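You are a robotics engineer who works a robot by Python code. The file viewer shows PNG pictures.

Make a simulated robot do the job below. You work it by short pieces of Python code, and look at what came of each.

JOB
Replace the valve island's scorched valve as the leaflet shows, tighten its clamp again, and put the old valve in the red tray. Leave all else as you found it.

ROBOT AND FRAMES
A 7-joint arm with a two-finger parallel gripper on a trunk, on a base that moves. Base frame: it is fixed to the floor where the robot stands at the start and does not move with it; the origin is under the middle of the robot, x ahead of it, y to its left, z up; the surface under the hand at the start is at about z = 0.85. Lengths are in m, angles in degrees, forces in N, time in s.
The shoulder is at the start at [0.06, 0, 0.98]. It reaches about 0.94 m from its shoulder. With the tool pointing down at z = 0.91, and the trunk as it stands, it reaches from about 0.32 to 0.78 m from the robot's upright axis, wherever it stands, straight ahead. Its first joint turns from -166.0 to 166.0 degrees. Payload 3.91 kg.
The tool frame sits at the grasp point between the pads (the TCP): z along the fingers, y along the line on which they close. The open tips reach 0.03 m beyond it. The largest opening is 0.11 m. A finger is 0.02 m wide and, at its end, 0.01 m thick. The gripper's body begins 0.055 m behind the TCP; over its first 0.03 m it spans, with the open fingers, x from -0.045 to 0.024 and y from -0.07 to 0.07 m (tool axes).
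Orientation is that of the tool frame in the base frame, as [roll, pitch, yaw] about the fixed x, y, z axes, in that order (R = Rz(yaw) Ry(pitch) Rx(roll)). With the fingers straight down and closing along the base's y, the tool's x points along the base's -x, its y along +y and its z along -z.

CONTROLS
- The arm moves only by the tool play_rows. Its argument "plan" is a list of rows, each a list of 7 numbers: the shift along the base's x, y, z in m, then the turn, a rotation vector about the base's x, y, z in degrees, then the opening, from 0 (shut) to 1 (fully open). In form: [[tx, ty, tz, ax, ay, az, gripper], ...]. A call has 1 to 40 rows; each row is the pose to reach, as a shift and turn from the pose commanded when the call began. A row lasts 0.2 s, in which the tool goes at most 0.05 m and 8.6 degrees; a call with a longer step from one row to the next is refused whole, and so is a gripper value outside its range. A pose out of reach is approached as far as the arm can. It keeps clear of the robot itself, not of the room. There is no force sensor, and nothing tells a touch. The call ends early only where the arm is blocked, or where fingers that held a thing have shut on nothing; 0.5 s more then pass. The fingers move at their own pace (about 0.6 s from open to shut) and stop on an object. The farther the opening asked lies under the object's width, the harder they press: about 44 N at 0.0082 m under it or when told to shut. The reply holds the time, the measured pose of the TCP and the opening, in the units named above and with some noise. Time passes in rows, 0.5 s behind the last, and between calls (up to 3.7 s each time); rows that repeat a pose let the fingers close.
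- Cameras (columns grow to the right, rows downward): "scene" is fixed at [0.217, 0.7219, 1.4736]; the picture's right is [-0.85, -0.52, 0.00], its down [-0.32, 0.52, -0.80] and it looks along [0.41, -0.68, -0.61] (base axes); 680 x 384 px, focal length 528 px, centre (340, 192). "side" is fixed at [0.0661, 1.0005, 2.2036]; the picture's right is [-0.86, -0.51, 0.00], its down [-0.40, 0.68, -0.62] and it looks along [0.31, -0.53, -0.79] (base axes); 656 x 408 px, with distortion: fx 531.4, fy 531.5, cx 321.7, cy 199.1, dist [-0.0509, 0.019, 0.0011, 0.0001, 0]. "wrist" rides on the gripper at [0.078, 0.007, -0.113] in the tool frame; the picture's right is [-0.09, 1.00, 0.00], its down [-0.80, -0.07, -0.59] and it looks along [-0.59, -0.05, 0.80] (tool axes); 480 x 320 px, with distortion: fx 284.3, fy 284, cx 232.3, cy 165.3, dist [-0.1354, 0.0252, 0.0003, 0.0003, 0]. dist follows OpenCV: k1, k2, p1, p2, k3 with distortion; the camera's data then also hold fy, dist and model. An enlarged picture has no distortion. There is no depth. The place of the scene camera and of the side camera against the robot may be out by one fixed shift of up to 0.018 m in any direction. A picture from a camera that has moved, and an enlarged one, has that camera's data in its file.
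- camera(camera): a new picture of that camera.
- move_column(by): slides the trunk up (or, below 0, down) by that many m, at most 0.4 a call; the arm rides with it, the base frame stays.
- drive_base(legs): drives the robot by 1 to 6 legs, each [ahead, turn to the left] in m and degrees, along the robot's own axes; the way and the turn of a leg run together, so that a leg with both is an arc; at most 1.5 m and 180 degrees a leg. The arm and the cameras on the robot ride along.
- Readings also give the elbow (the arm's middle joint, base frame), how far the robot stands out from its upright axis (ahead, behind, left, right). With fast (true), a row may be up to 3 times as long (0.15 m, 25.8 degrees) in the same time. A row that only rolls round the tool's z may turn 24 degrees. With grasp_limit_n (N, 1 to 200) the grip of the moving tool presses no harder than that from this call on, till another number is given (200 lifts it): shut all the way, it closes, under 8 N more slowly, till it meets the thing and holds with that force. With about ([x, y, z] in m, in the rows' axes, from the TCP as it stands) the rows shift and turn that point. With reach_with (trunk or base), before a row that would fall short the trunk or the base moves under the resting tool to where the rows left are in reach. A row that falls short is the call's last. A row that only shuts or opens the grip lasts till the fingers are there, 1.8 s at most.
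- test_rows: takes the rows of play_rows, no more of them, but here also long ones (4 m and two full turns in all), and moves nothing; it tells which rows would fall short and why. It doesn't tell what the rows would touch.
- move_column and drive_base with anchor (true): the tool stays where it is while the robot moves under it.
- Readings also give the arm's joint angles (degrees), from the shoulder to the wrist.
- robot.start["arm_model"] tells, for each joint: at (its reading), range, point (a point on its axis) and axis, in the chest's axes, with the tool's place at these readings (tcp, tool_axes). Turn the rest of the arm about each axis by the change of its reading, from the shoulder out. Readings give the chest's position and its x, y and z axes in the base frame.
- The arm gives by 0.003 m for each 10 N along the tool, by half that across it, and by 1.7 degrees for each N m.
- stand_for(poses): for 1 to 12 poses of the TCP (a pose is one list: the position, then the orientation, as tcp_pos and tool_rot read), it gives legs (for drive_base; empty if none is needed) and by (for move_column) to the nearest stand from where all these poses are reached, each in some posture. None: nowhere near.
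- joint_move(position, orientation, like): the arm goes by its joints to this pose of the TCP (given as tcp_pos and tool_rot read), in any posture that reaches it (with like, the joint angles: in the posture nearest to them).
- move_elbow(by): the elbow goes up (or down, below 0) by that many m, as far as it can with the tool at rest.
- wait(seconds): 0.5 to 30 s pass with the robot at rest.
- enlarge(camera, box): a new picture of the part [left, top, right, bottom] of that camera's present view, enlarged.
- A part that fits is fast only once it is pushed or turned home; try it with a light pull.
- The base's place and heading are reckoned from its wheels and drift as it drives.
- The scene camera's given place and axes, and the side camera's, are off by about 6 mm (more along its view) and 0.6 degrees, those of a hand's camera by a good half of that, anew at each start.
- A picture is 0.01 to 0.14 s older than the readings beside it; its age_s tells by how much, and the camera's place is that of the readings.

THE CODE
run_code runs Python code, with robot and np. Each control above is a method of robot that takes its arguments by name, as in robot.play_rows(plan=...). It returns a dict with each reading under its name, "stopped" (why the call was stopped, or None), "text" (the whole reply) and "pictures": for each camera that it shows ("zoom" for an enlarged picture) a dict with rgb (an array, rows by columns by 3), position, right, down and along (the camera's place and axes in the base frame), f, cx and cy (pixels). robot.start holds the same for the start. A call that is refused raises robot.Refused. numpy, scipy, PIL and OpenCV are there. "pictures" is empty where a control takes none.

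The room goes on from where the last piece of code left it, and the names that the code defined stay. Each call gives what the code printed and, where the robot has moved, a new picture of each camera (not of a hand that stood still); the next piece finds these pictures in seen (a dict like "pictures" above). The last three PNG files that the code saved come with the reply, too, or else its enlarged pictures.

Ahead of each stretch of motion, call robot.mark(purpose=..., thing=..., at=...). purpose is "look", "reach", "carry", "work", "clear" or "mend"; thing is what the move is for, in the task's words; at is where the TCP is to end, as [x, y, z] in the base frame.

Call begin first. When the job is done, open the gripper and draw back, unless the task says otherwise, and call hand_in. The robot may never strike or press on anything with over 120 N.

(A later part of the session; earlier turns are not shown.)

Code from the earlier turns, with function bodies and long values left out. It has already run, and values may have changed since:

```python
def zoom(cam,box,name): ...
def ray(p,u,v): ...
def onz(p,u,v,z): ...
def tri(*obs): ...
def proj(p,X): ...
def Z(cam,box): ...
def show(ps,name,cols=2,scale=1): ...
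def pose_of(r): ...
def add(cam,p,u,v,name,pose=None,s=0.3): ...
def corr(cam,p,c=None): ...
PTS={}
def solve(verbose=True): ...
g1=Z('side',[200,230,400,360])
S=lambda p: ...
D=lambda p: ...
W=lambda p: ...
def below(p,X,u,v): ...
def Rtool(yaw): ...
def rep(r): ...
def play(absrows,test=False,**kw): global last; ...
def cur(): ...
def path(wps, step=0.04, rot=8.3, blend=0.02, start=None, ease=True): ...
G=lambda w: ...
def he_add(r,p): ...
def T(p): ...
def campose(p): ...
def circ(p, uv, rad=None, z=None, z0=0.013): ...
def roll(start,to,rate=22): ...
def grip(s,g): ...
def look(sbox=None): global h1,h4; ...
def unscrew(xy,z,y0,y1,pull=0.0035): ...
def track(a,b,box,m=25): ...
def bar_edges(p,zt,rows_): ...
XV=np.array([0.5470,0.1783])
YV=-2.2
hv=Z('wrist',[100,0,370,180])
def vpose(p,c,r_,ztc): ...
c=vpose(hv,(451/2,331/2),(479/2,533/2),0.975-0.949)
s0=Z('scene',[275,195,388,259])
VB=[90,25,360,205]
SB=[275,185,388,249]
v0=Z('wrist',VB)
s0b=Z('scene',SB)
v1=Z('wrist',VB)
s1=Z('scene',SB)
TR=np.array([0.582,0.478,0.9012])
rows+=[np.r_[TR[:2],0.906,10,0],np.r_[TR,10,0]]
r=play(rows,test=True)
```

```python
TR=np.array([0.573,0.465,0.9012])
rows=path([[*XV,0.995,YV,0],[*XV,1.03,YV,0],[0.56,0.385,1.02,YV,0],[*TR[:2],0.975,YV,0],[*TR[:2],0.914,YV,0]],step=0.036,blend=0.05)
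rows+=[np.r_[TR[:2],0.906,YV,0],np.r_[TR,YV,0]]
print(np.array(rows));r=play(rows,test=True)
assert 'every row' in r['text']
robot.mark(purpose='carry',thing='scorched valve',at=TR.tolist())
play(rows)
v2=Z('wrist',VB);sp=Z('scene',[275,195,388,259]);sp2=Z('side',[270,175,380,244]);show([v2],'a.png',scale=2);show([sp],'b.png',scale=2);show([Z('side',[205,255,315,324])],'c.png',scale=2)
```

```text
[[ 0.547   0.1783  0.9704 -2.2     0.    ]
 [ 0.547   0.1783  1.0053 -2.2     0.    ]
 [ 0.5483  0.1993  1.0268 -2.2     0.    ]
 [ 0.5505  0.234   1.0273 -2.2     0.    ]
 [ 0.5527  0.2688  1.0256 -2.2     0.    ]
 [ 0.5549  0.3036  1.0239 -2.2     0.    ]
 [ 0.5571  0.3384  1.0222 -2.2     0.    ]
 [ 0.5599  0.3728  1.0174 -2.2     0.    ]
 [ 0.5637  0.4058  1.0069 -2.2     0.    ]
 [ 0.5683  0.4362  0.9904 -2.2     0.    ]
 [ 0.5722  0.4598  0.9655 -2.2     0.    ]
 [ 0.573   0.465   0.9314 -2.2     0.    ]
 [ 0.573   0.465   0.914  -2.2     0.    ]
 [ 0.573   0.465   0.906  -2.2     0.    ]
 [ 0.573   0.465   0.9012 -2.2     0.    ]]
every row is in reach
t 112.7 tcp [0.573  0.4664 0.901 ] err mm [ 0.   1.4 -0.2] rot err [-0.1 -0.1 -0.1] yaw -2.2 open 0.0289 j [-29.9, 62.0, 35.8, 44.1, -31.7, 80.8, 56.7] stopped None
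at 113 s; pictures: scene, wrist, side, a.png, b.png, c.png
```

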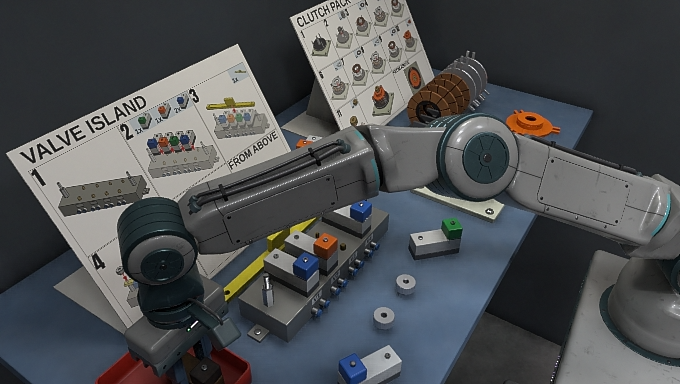

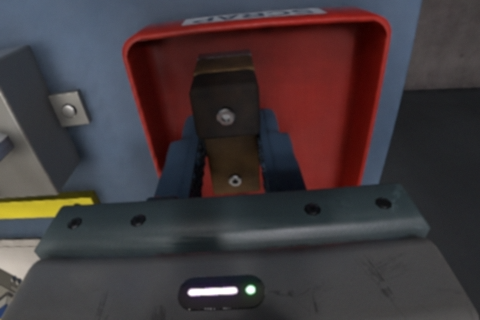

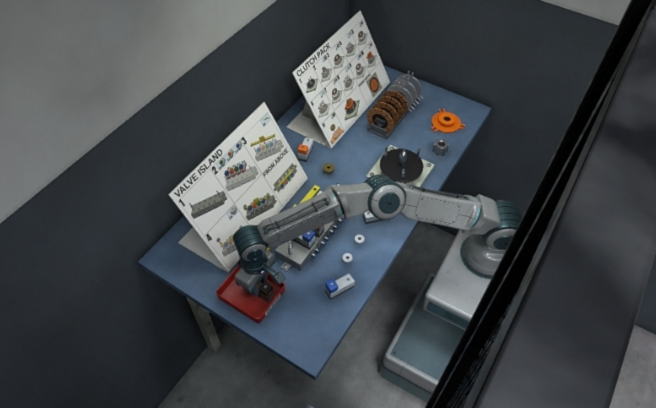

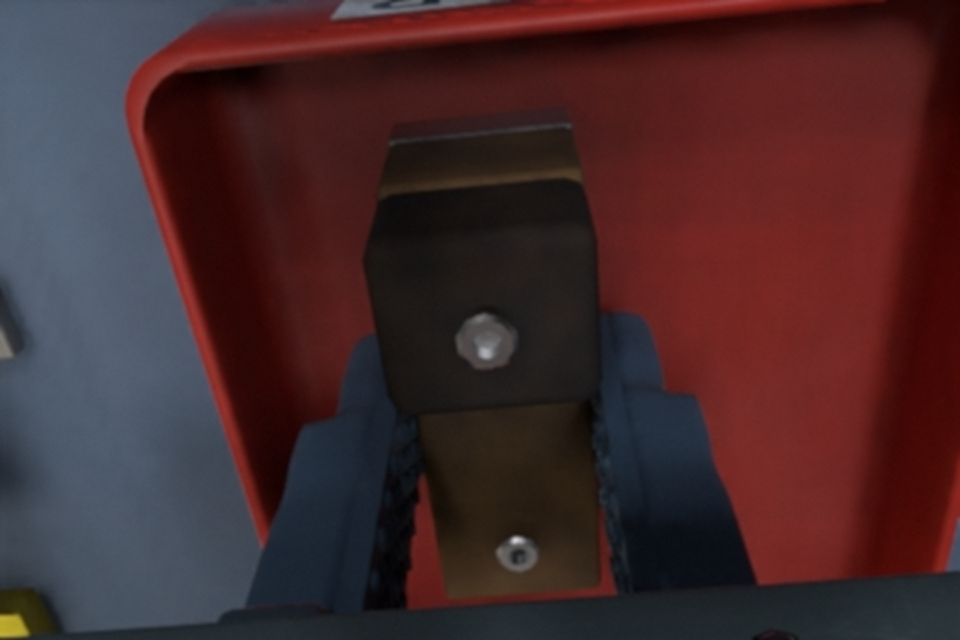

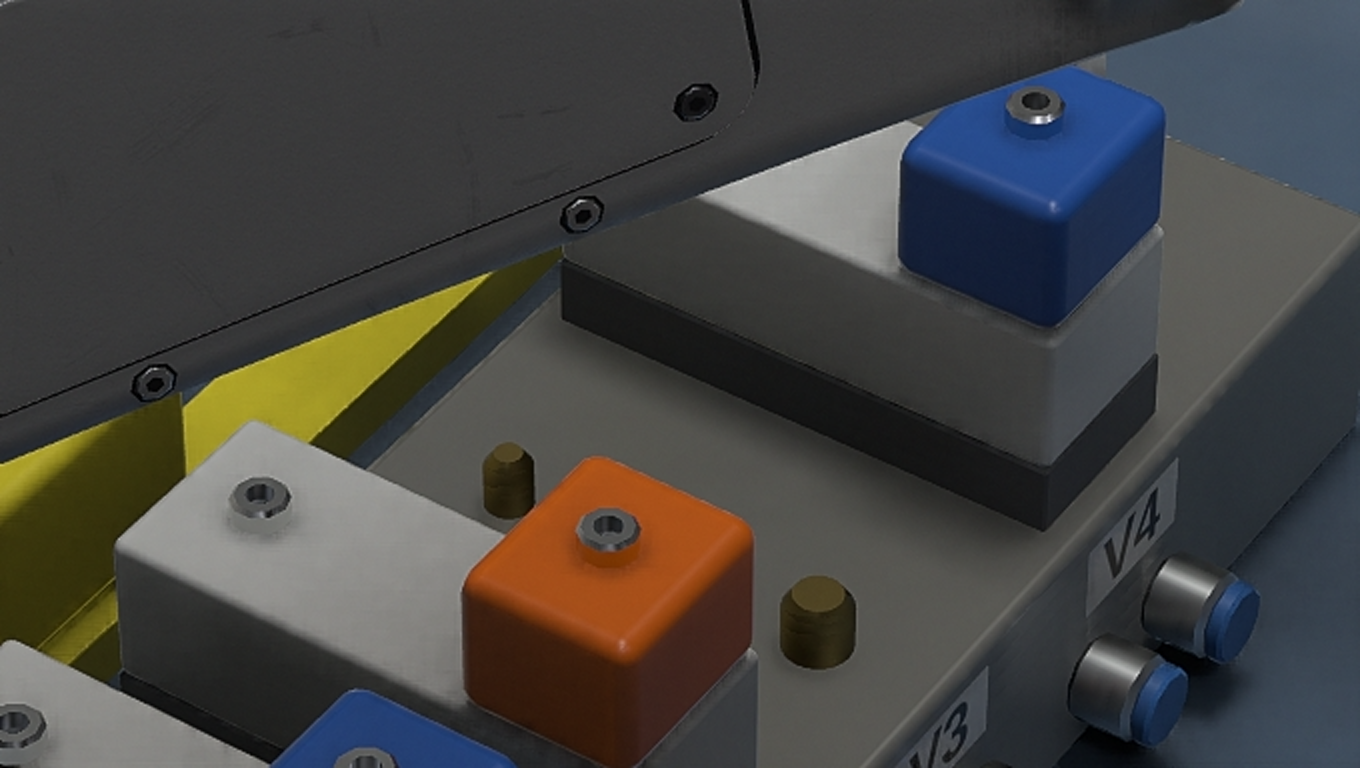

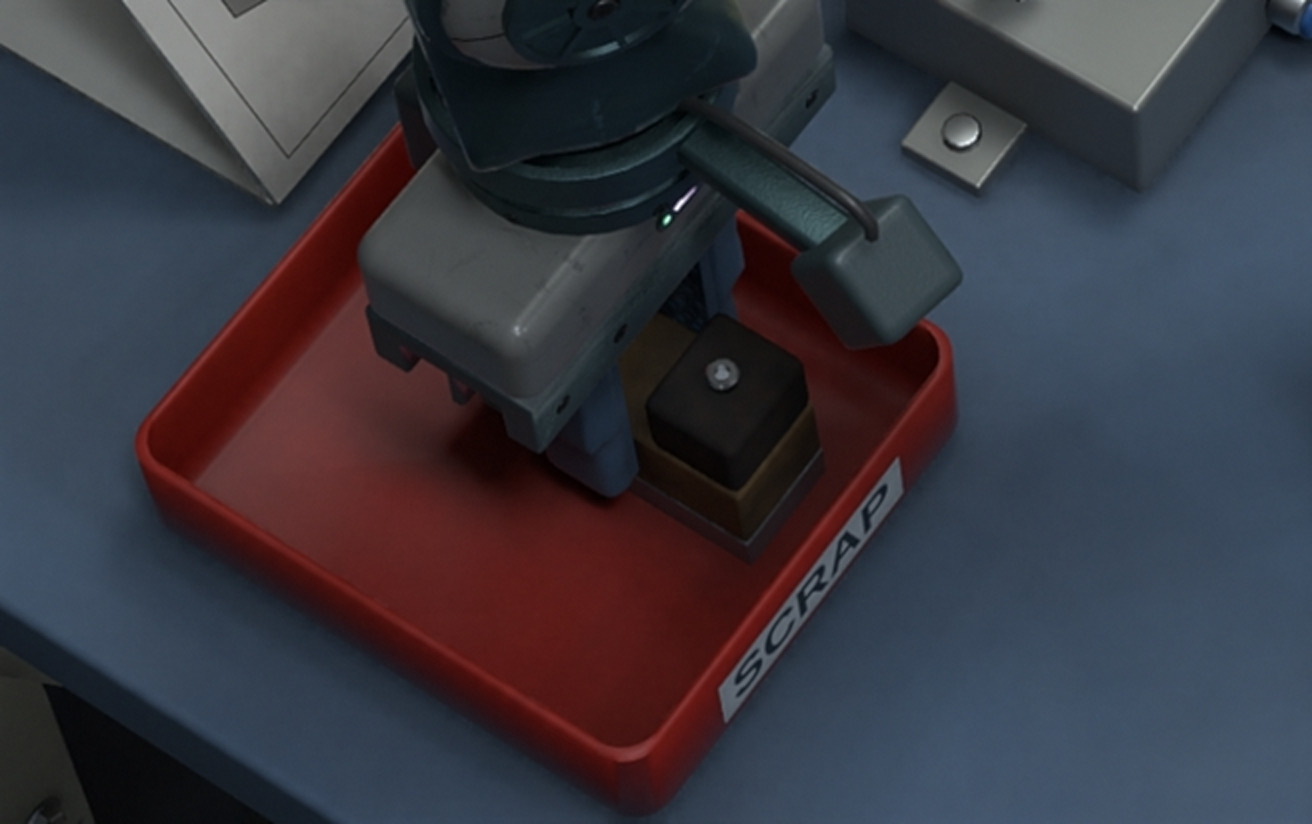

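```python
robot.mark(purpose='clear',thing='scorched valve',at=TR.tolist())
play(grip(cur(),G(0.044)))
v3=Z('wrist',VB)
XG=np.array([0.4092,0.0675]);YG=45.1
robot.mark(purpose='reach',thing='new green valve',at=[*XG.tolist(),0.898])
rows=path([[*TR[:2],0.975,YV,G(.044)],[0.53,0.39,1.01,5,G(.044)],[0.47,0.25,1.01,20,G(.044)],[*XG,0.99,YG,G(.044)],[*XG,0.935,YG,G(.044)]],step=0.04,blend=0.035)
r=play(rows,test=True);assert 'every row' in r['text']
play(rows)
hg=Z('wrist',[100,0,370,180]);show([hg],'a.png',scale=2);show([v2,v3],'b.png')
```

```text
t 113.3 tcp [0.5722 0.4656 0.9023] err mm [-0.8  0.6  1.1] rot err [-0.1 -0.1 -0.1] yaw -2.2 open 0.0446 j [-29.8, 61.8, 35.8, 44.7, -31.7, 80.5, 56.8] stopped None
every row is in reach
t 116.8 tcp [0.4094 0.0676 0.9329] err mm [ 0.2  0.1 -2.1] rot err [-0.07  0.07 -0.2 ] yaw 45.1 open 0.0446 j [37.4, 9.3, 52.1, 128.0, -10.2, 46.8, -23.7] stopped None
at 117 s; pictures: scene, wrist, side, a.png, b.png
```

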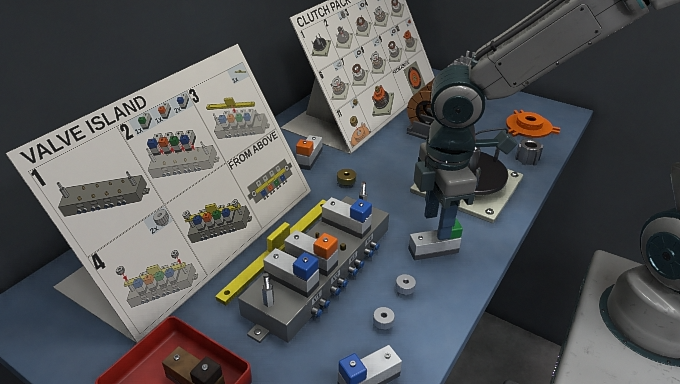

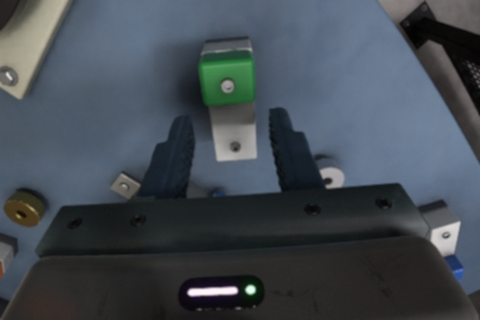

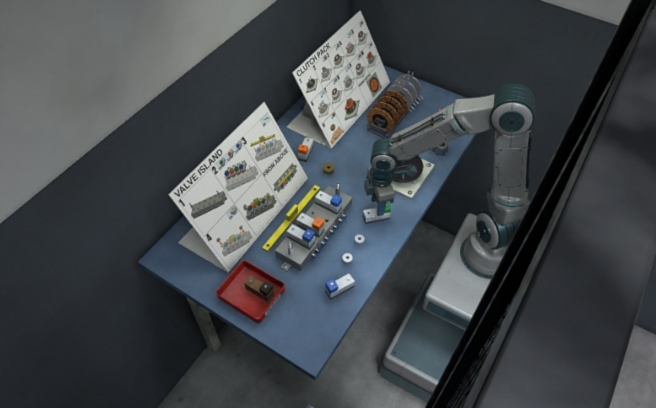

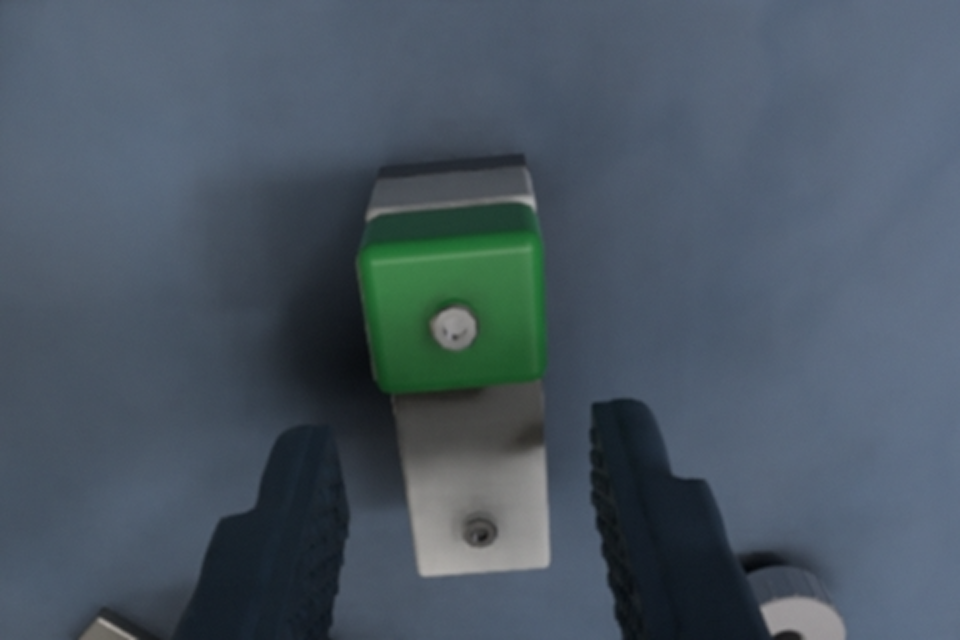

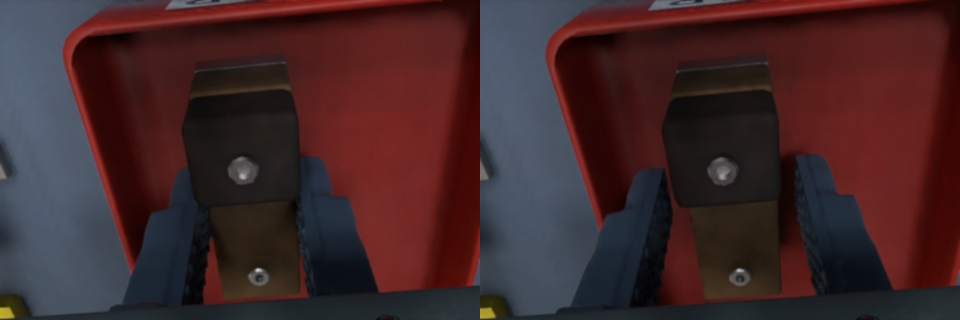

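```python
vpose(hg,(454/2,328/2),(479/2,533/2),0.934-0.909)
XG=XG+np.array([-0.0005,-0.0004])
rows=path([[*XG,0.8985,YG,G(.038)]],step=0.016)
play(rows+grip(rows[-1],0))
g0=Z('wrist',VB)
robot.mark(purpose='carry',thing='new green valve',at=[*XV.tolist(),0.938])
rows=path([[*XG,0.99,38,0],[0.46,0.11,1.03,22,0],[*XV,1.03,YV,0],[*XV,0.995,YV,0]],step=0.032,blend=0.028)
rows+=path([[*XV,0.953,YV,0]],step=0.015,start=rows[-1],ease=False)
print(np.array(rows))
play(rows)
g1_=Z('wrist',VB);sg1=Z('scene',SB);show([v1,g1_],'a.png',scale=1.5);show([s1,sg1],'b.png')
```

```text
centre [-0.0003 -0.0001] len 0.05345123287121061 ang 0.08894958470536114
t 118.4 tcp [0.408  0.0668 0.896 ] err mm [-0.7 -0.3 -2.5] rot err [-0.14  0.14 -0.1 ] yaw 45.1 open 0.0291 j [33.4, 14.4, 48.9, 130.5, -16.7, 41.2, -17.6] stopped None
[[ 0.4087  0.0671  0.9135 43.9335  0.    ]
 [ 0.4087  0.0671  0.9436 41.6006  0.    ]
 [ 0.4096  0.0679  0.9736 39.0429  0.    ]
 [ 0.4212  0.0776  0.9989 34.1611  0.    ]
 [ 0.4407  0.0939  1.0149 28.0203  0.    ]
 [ 0.462   0.1113  1.0268 21.5922  0.    ]
 [ 0.4853  0.1299  1.03   14.9629  0.    ]
 [ 0.5089  0.1484  1.03    8.3848  0.    ]
 [ 0.5326  0.167   1.0293  1.8133  0.    ]
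 [ 0.547   0.1783  1.01   -2.2     0.    ]
 [ 0.547   0.1783  0.995  -2.2     0.    ]
 [ 0.547   0.1783  0.981  -2.2     0.    ]
 [ 0.547   0.1783  0.967  -2.2     0.    ]
 [ 0.547   0.1783  0.953  -2.2     0.    ]]
t 121.7 tcp [0.5472 0.179  0.9537] err mm [0.2 0.7 0.7] rot err [ 0.3  -0.11  0.1 ] yaw -2.2 open 0.0291 j [11.0, 31.6, 43.1, 95.4, -23.6, 62.2, 41.1] stopped None
at 122 s; pictures: scene, wrist, side, a.png, b.png
```

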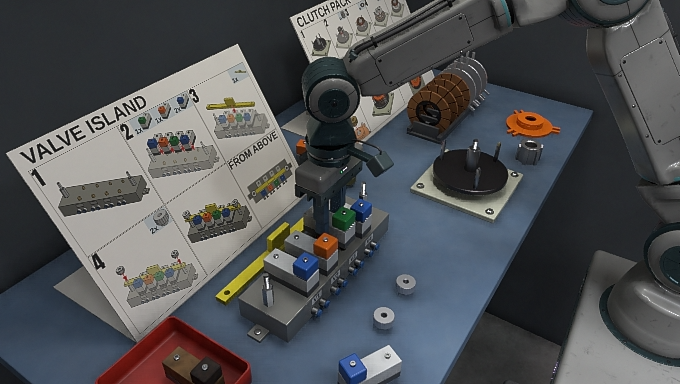

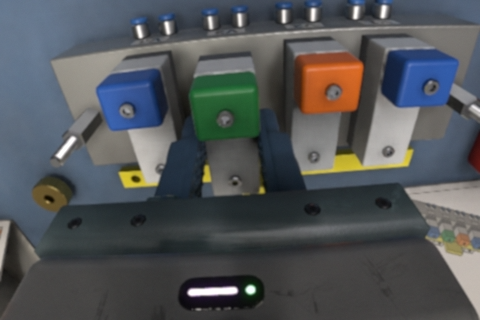

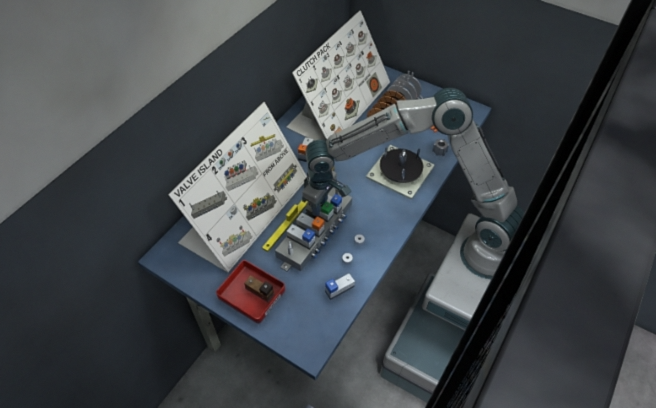

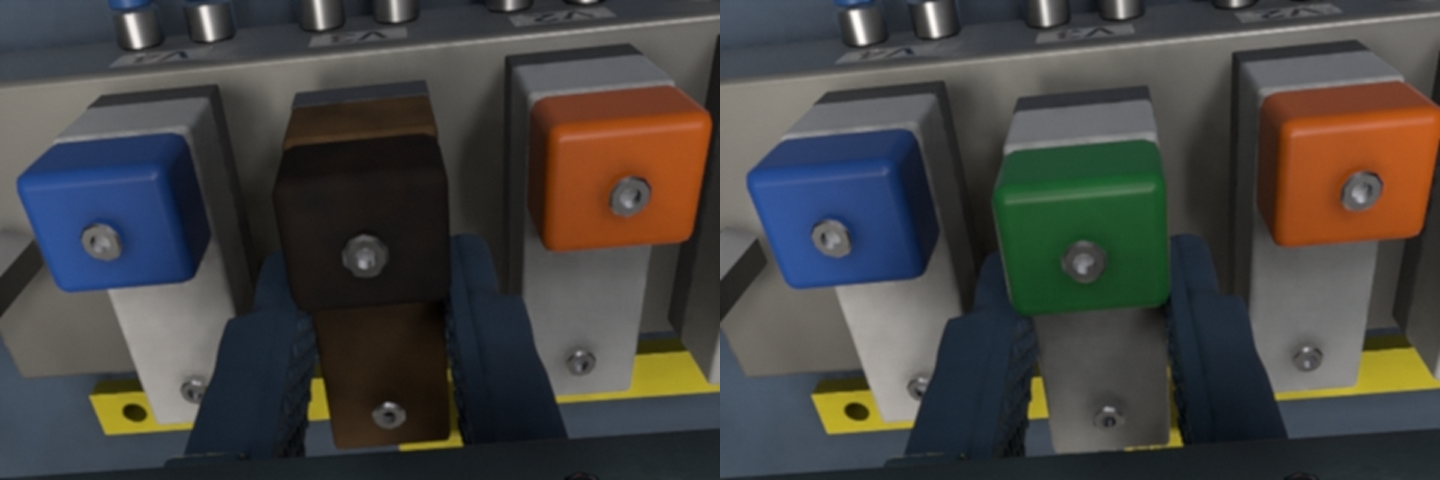

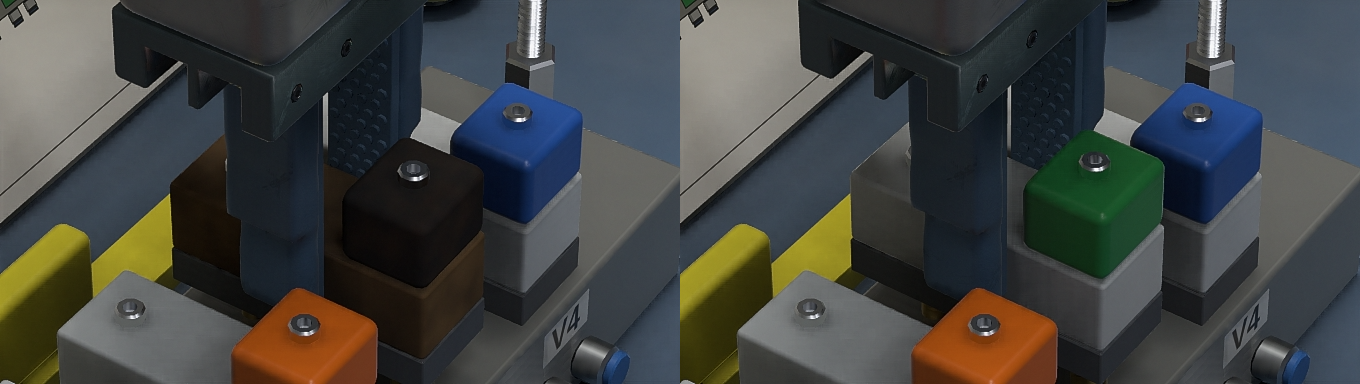

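```python
V2c=PTS['V3c']+(PTS['V1c']-PTS['V4c'])/3;V2c[2]=0.949
def anchored(p,obs):
    q=W(p);e=np.mean([X-onz(q,u,v,X[2]) for X,u,v in obs],0);q['position']=q['position']+e;return q
k=1.5
q0=anchored(v0,[(PTS['V4c'],75/k,281/k),(V2c,656/k,233/k)])
q1=anchored(v1,[(PTS['V4c'],101/k,242/k),(V2c,630/k,196/k)])
q2=anchored(g1_,[(PTS['V4c'],111/k,238/k),(V2c,642/k,191/k)])
print(tri((q0,365/k,257/k),(S(s0b),412,215)))
print(tri((q1,365/k,257/k),(S(s1),413,170)))
print(tri((q2,364/k,262/k),(S(sg1),415,160)))
for q,zz,uv in [(q0,0.927,(389,415)),(q1,0.942,(389,415)),(q2,0.9435,(389,418))]: print(onz(q,uv[0]/k,uv[1]/k,zz))
for q,zz,uv in [(q0,0.89,((297,93),(426,82))),(q1,0.905,((297,93),(426,82))),(q2,0.9065,((297,98),(428,87)))]: print((onz(q,uv[0][0]/k,uv[0][1]/k,zz)+onz(q,uv[1][0]/k,uv[1][1]/k,zz))/2)
```

```text
(array([0.5194, 0.181 , 0.9484]), [0.0001, 0.0001])
(array([0.5195, 0.1811, 0.9633]), [0.0, 0.0])
(array([0.5205, 0.1784, 0.9643]), [0.0, 0.0])
[0.5713 0.1789 0.927 ]
[0.5716 0.179  0.942 ]
[0.5727 0.1768 0.9435]
[0.5076 0.1809 0.89  ]
[0.5072 0.1812 0.905 ]
[0.5084 0.1795 0.9065]
at 122 s; pictures: none, as the robot has not moved
```

```python
XV2=XV+np.array([-0.001,0.0021])
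robot.mark(purpose='work',thing='new green valve',at=[*XV2.tolist(),0.937])
play([np.r_[XV2,z,YV,0] for z in (0.951,0.948,0.945,0.942,0.939,0.936,0.933,0.930)])
g2_=Z('wrist',VB);sg2=Z('scene',[275,195,388,259]);show([v0,g2_],'a.png',scale=1.5);show([sg2],'b.png',scale=2)
```

```text
t 123.6 tcp [0.5468 0.181  0.9447] err mm [ 0.8  0.6 14.7] rot err [ 0.09 -0.2  -0.5 ] yaw -2.2 open 0.0292 j [9.8, 32.5, 42.1, 95.4, -24.1, 61.6, 42.3] stopped None
at 124 s; pictures: scene, wrist, side, a.png, b.png
```

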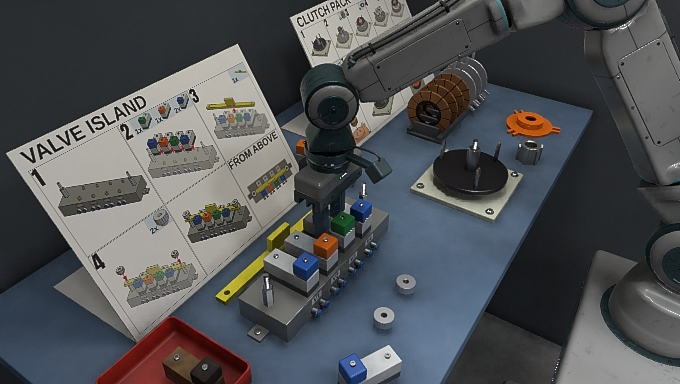

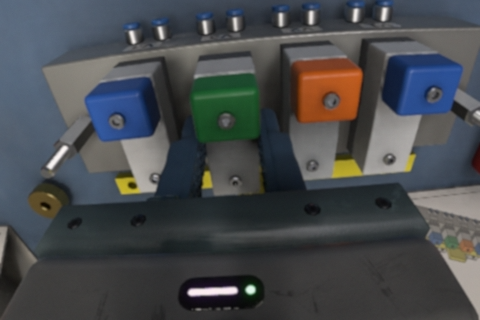

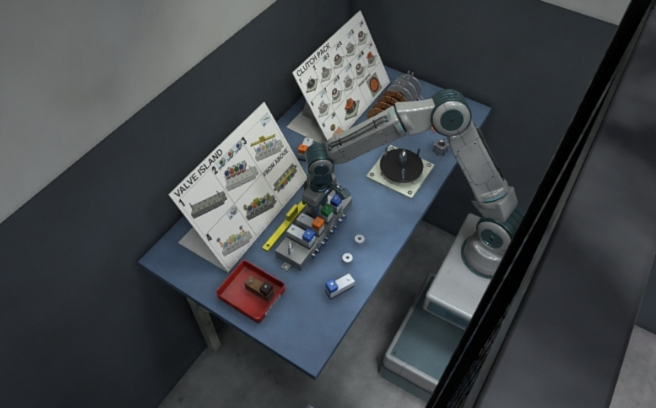

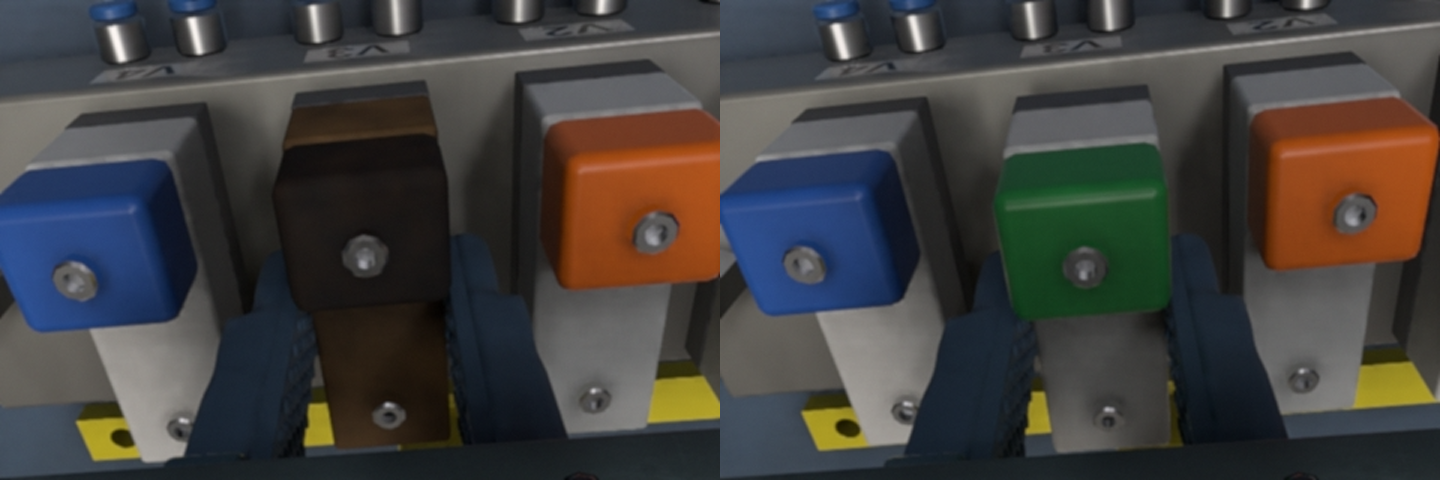

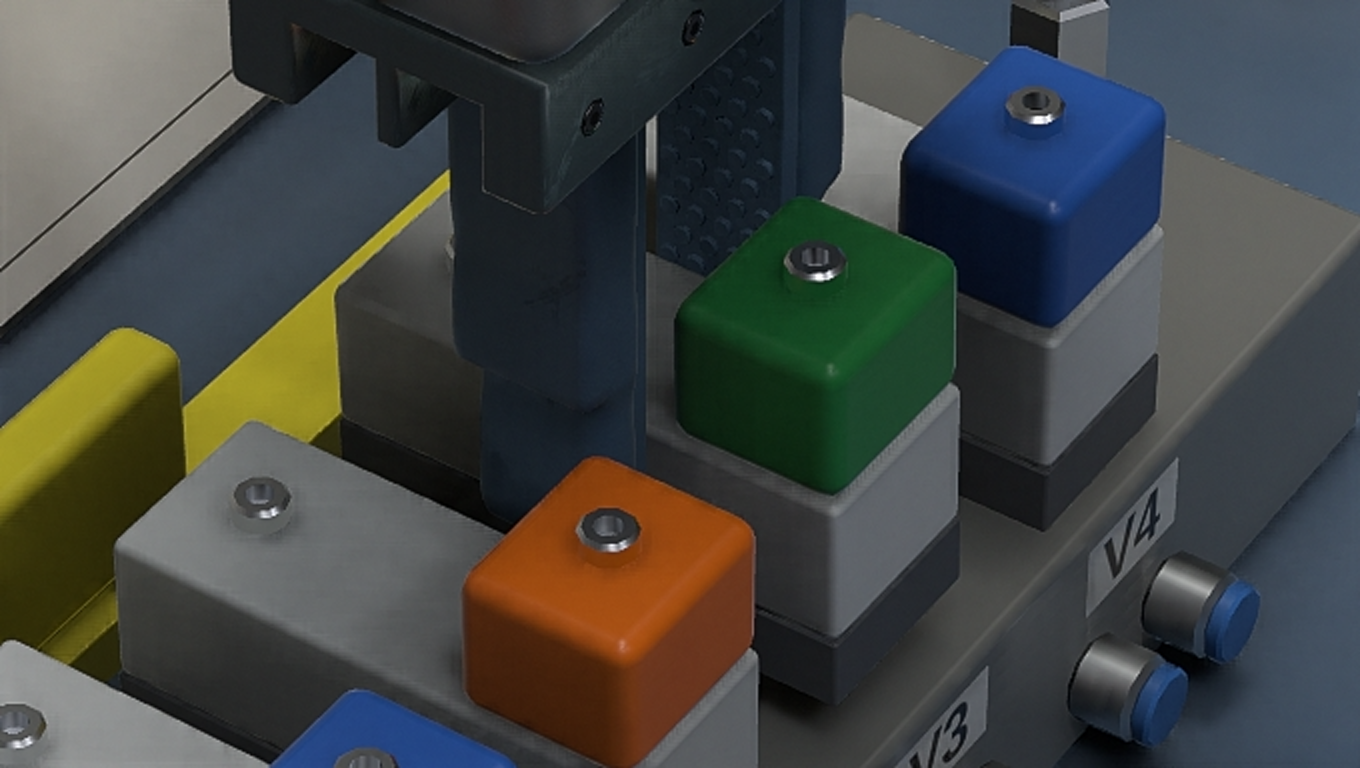

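```python
q3=anchored(g2_,[(PTS['V4c'],85/k,264/k),(V2c,636/k,214/k)])
print(tri((q0,365/k,257/k),(S(s0),825/2,310/2)))
print(tri((q3,365/k,268/k),(S(sg2),815/2,258/2)))
print('front low corner',tri((q0,426/k,82/k),(S(s0),843/2,747/2)),tri((q3,428/k,86/k),(S(sg2),836/2,703/2)))
print('rear screw',onz(q0,389/k,415/k,0.9265),onz(q3,389/k,418/k,0.9265+0.0078))
print('rear corner',onz(S(s0),345/2,335/2,0.9235),onz(S(sg2),335/2,291/2,0.9235+.0078))
for u,v in [(819,594),(509,453)]: print('spigot',onz(S(sp),u/2,v/2,0.8985))
```

```text
(array([0.5193, 0.181 , 0.9485]), [0.0, 0.0])
(array([0.5206, 0.1817, 0.957 ]), [0.0, 0.0])
front low corner (array([0.5078, 0.1951, 0.8896]), [0.0006, 0.0006]) (array([0.5078, 0.197 , 0.899 ]), [0.0005, 0.0005])
rear screw [0.5717 0.1788 0.9265] [0.5728 0.1794 0.9343]
rear corner [0.5851 0.1935 0.9235] [0.5859 0.1942 0.9313]
spigot [0.5199 0.1801 0.8985]
spigot [0.5696 0.1784 0.8985]
at 124 s; pictures: none, as the robot has not moved
```

```python
XV3=XV2+np.array([-0.0005,-0.0012])
robot.mark(purpose='mend',thing='new green valve',at=[*XV3.tolist(),0.948])
play([np.r_[XV2,0.939,YV,0],np.r_[XV2,0.9465,YV,0],np.r_[XV3,0.948,YV,0]])
g3_=Z('wrist',VB);sg3=Z('scene',[275,195,388,259]);show([v0],'c.png',scale=3);show([g3_],'a.png',scale=3);show([sg3],'b.png',scale=2)
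```

```text
t 124.6 tcp [0.5476 0.179  0.9486] err mm [ 2.1 -0.2  0.6] rot err [-0.  -0.1  0.1] yaw -2.2 open 0.029 j [10.1, 31.7, 42.2, 95.7, -23.7, 61.8, 41.4] stopped None
at 125 s; pictures: scene, wrist, side, c.png, a.png, b.png
```

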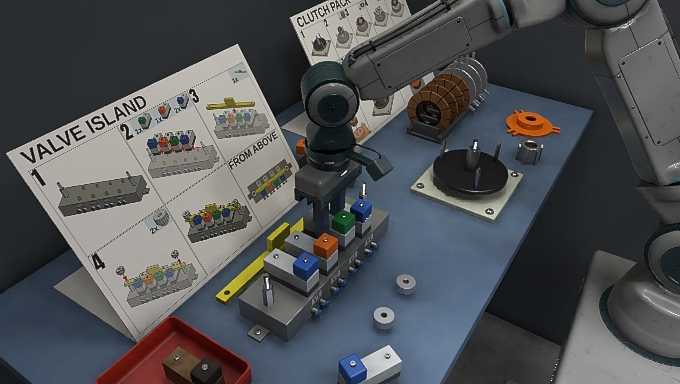

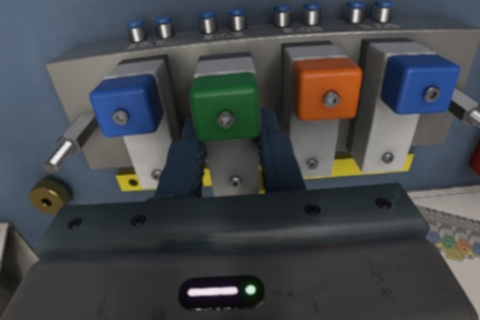

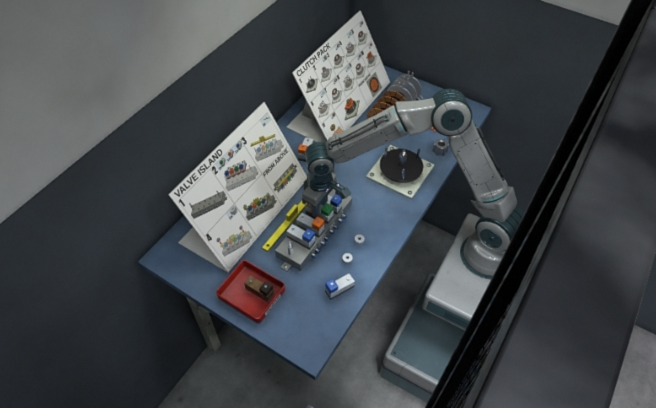

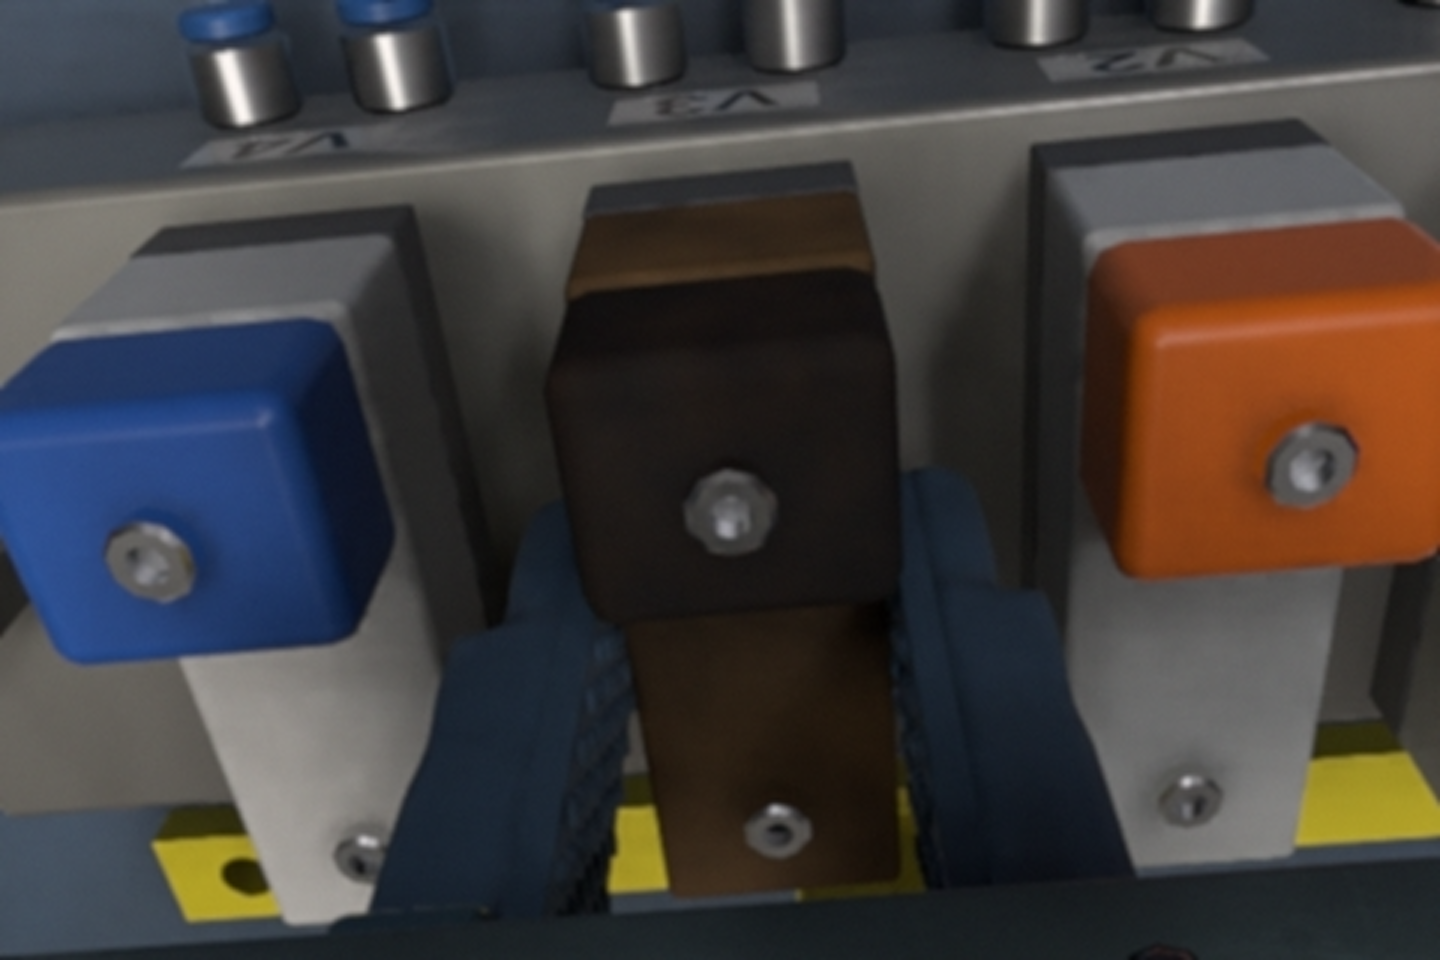

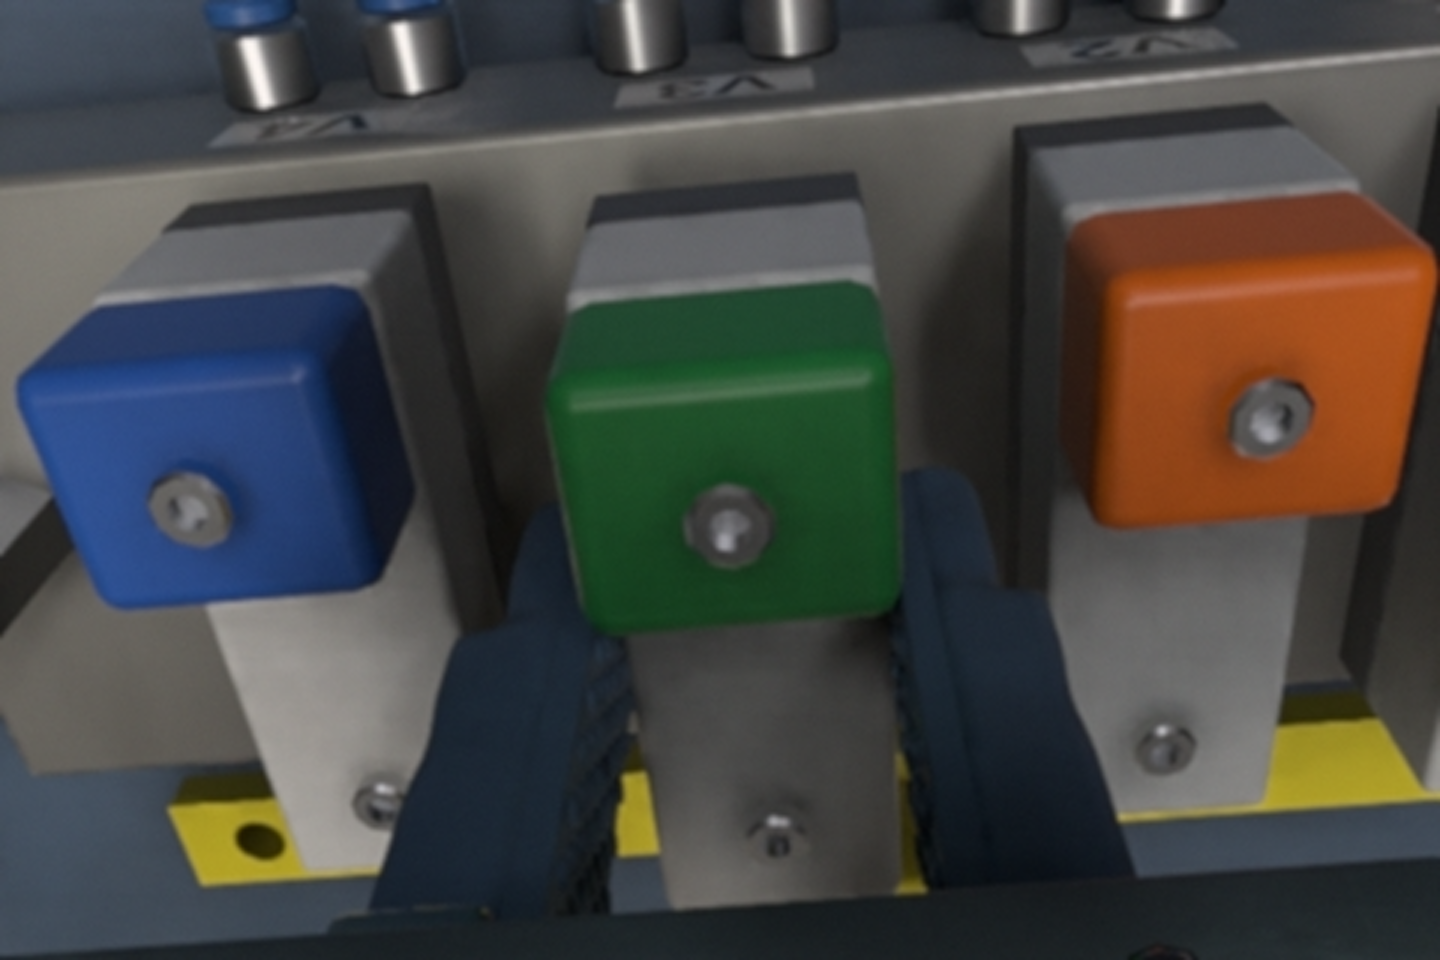

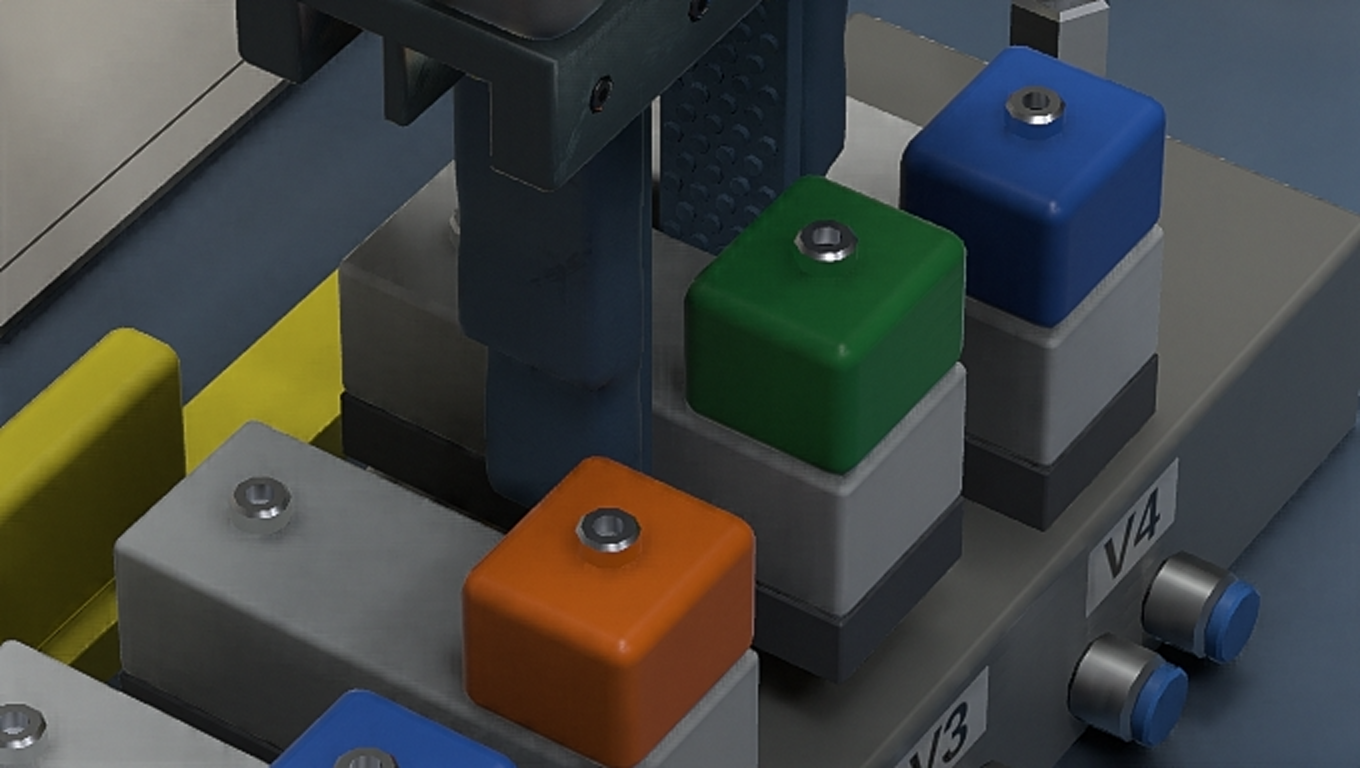

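```python
XV4=XV3+np.array([-0.0004,-0.0004])
robot.mark(purpose='work',thing='new green valve',at=[*XV4.tolist(),0.937])
play([np.r_[XV4,z,YV,0] for z in (0.9465,0.9445,0.942,0.939,0.936)])
g4_=Z('wrist',VB);sg4=Z('scene',[275,195,388,259]);show([v0,g4_],'a.png',scale=1.5);show([sg4],'b.png',scale=2)
```

```text
t 125.8 tcp [0.5463 0.1793 0.9372] err mm [1.2 0.5 1.2] rot err [-0.  -0.1  0. ] yaw -2.2 open 0.029 j [9.8, 32.4, 41.6, 96.6, -24.2, 60.3, 41.9] stopped None
at 126 s; pictures: scene, wrist, side, a.png, b.png
```

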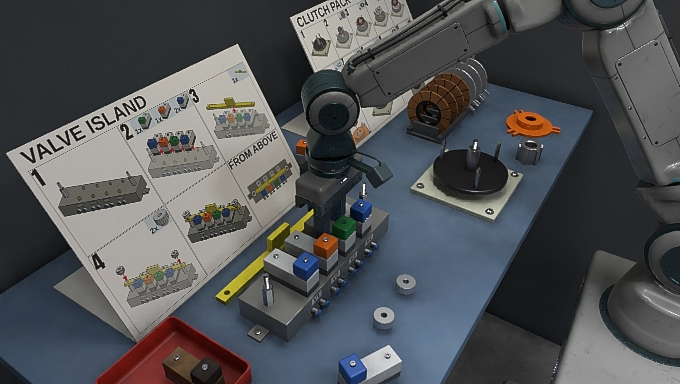

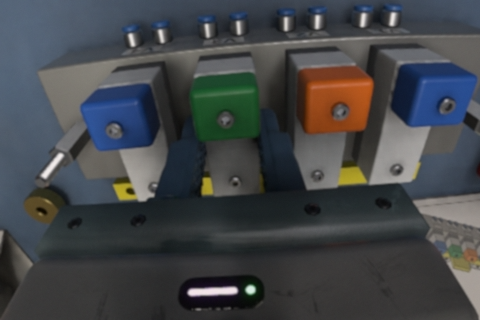

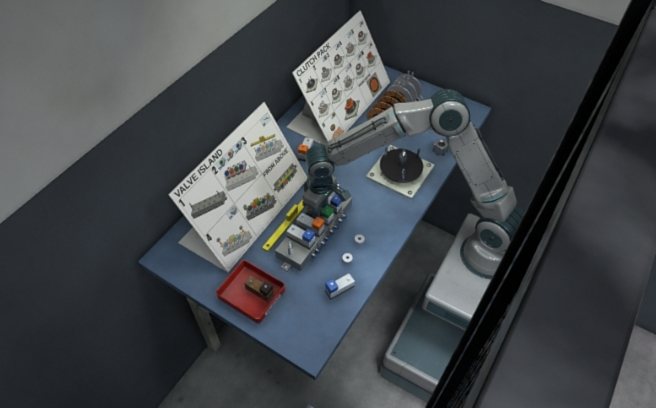

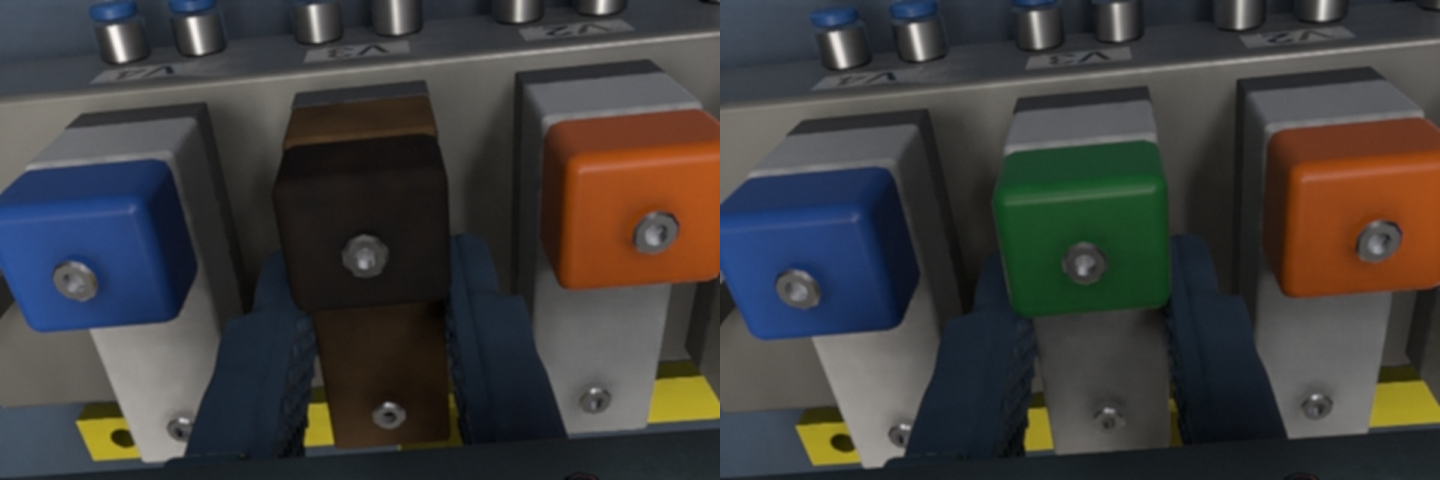

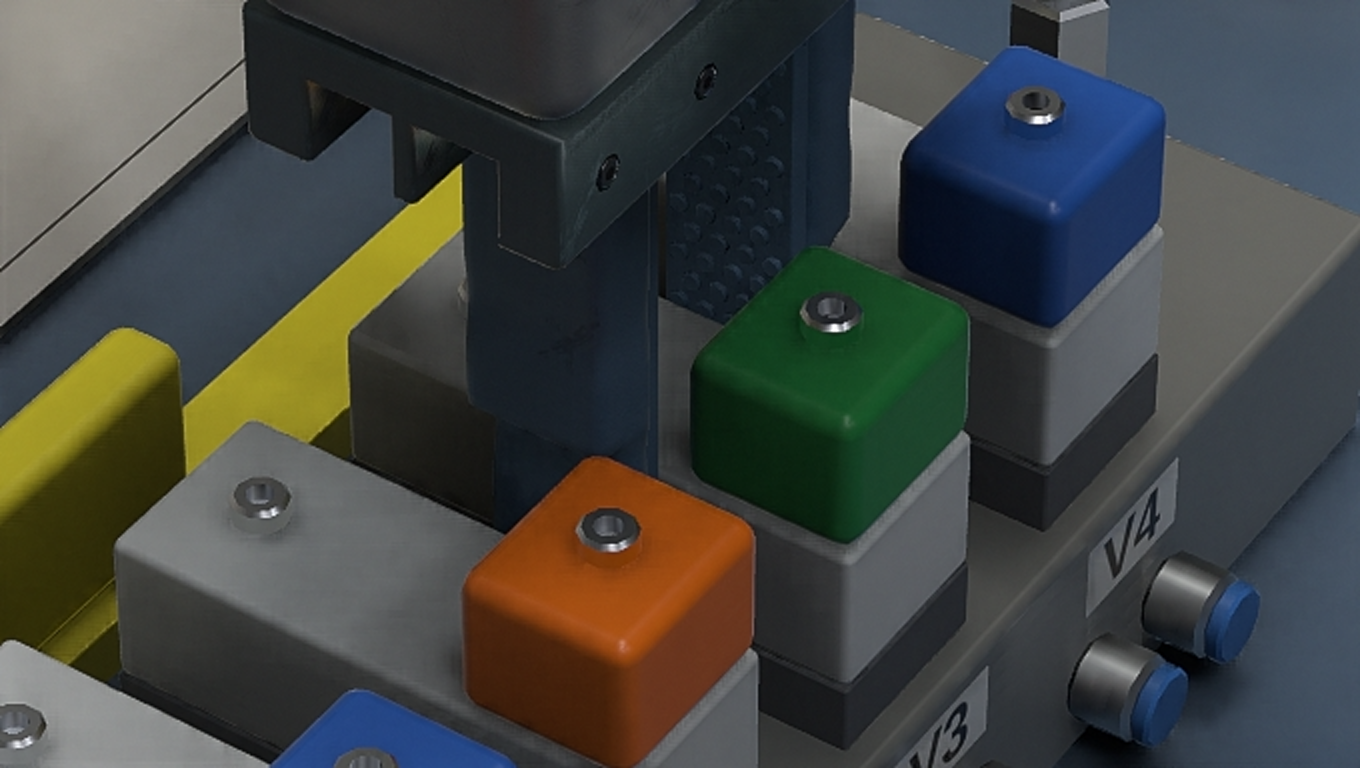

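```python
XV4=XV4+np.array([0.0003,0.0002])
play([np.r_[XV4,z,YV,0] for z in (0.932,0.928)])
sg5=Z('scene',[275,195,388,259])
play([np.r_[XV4,z,YV,0] for z in (0.934,0.9385)])
sg6=Z('scene',[275,195,388,259]);show([s0,sg4,sg5,sg6],'b.png')
for p in (sg5,sg6): print(track(sg4,p,[350,125,480,270]))
```

```text
t 126.6 tcp [0.5463 0.1792 0.9371] err mm [0.9 0.2 9.1] rot err [ 0.1 -0.1  0. ] yaw -2.2 open 0.029 j [9.7, 32.7, 41.5, 96.5, -24.2, 60.3, 41.8] stopped None
t 127.3 tcp [0.5446 0.179  0.9383] err mm [-0.8  0.  -0.2] rot err [-0.01 -0.2   0.  ] yaw -2.2 open 0.029 j [9.8, 32.1, 41.5, 96.8, -24.0, 60.2, 41.7] stopped None
(0, np.float32(-0.0803318), 0.9945892691612244)
(1, np.float32(-3.8015556), 0.9621558785438538)
at 127 s; pictures: scene, wrist, side, b.png
```

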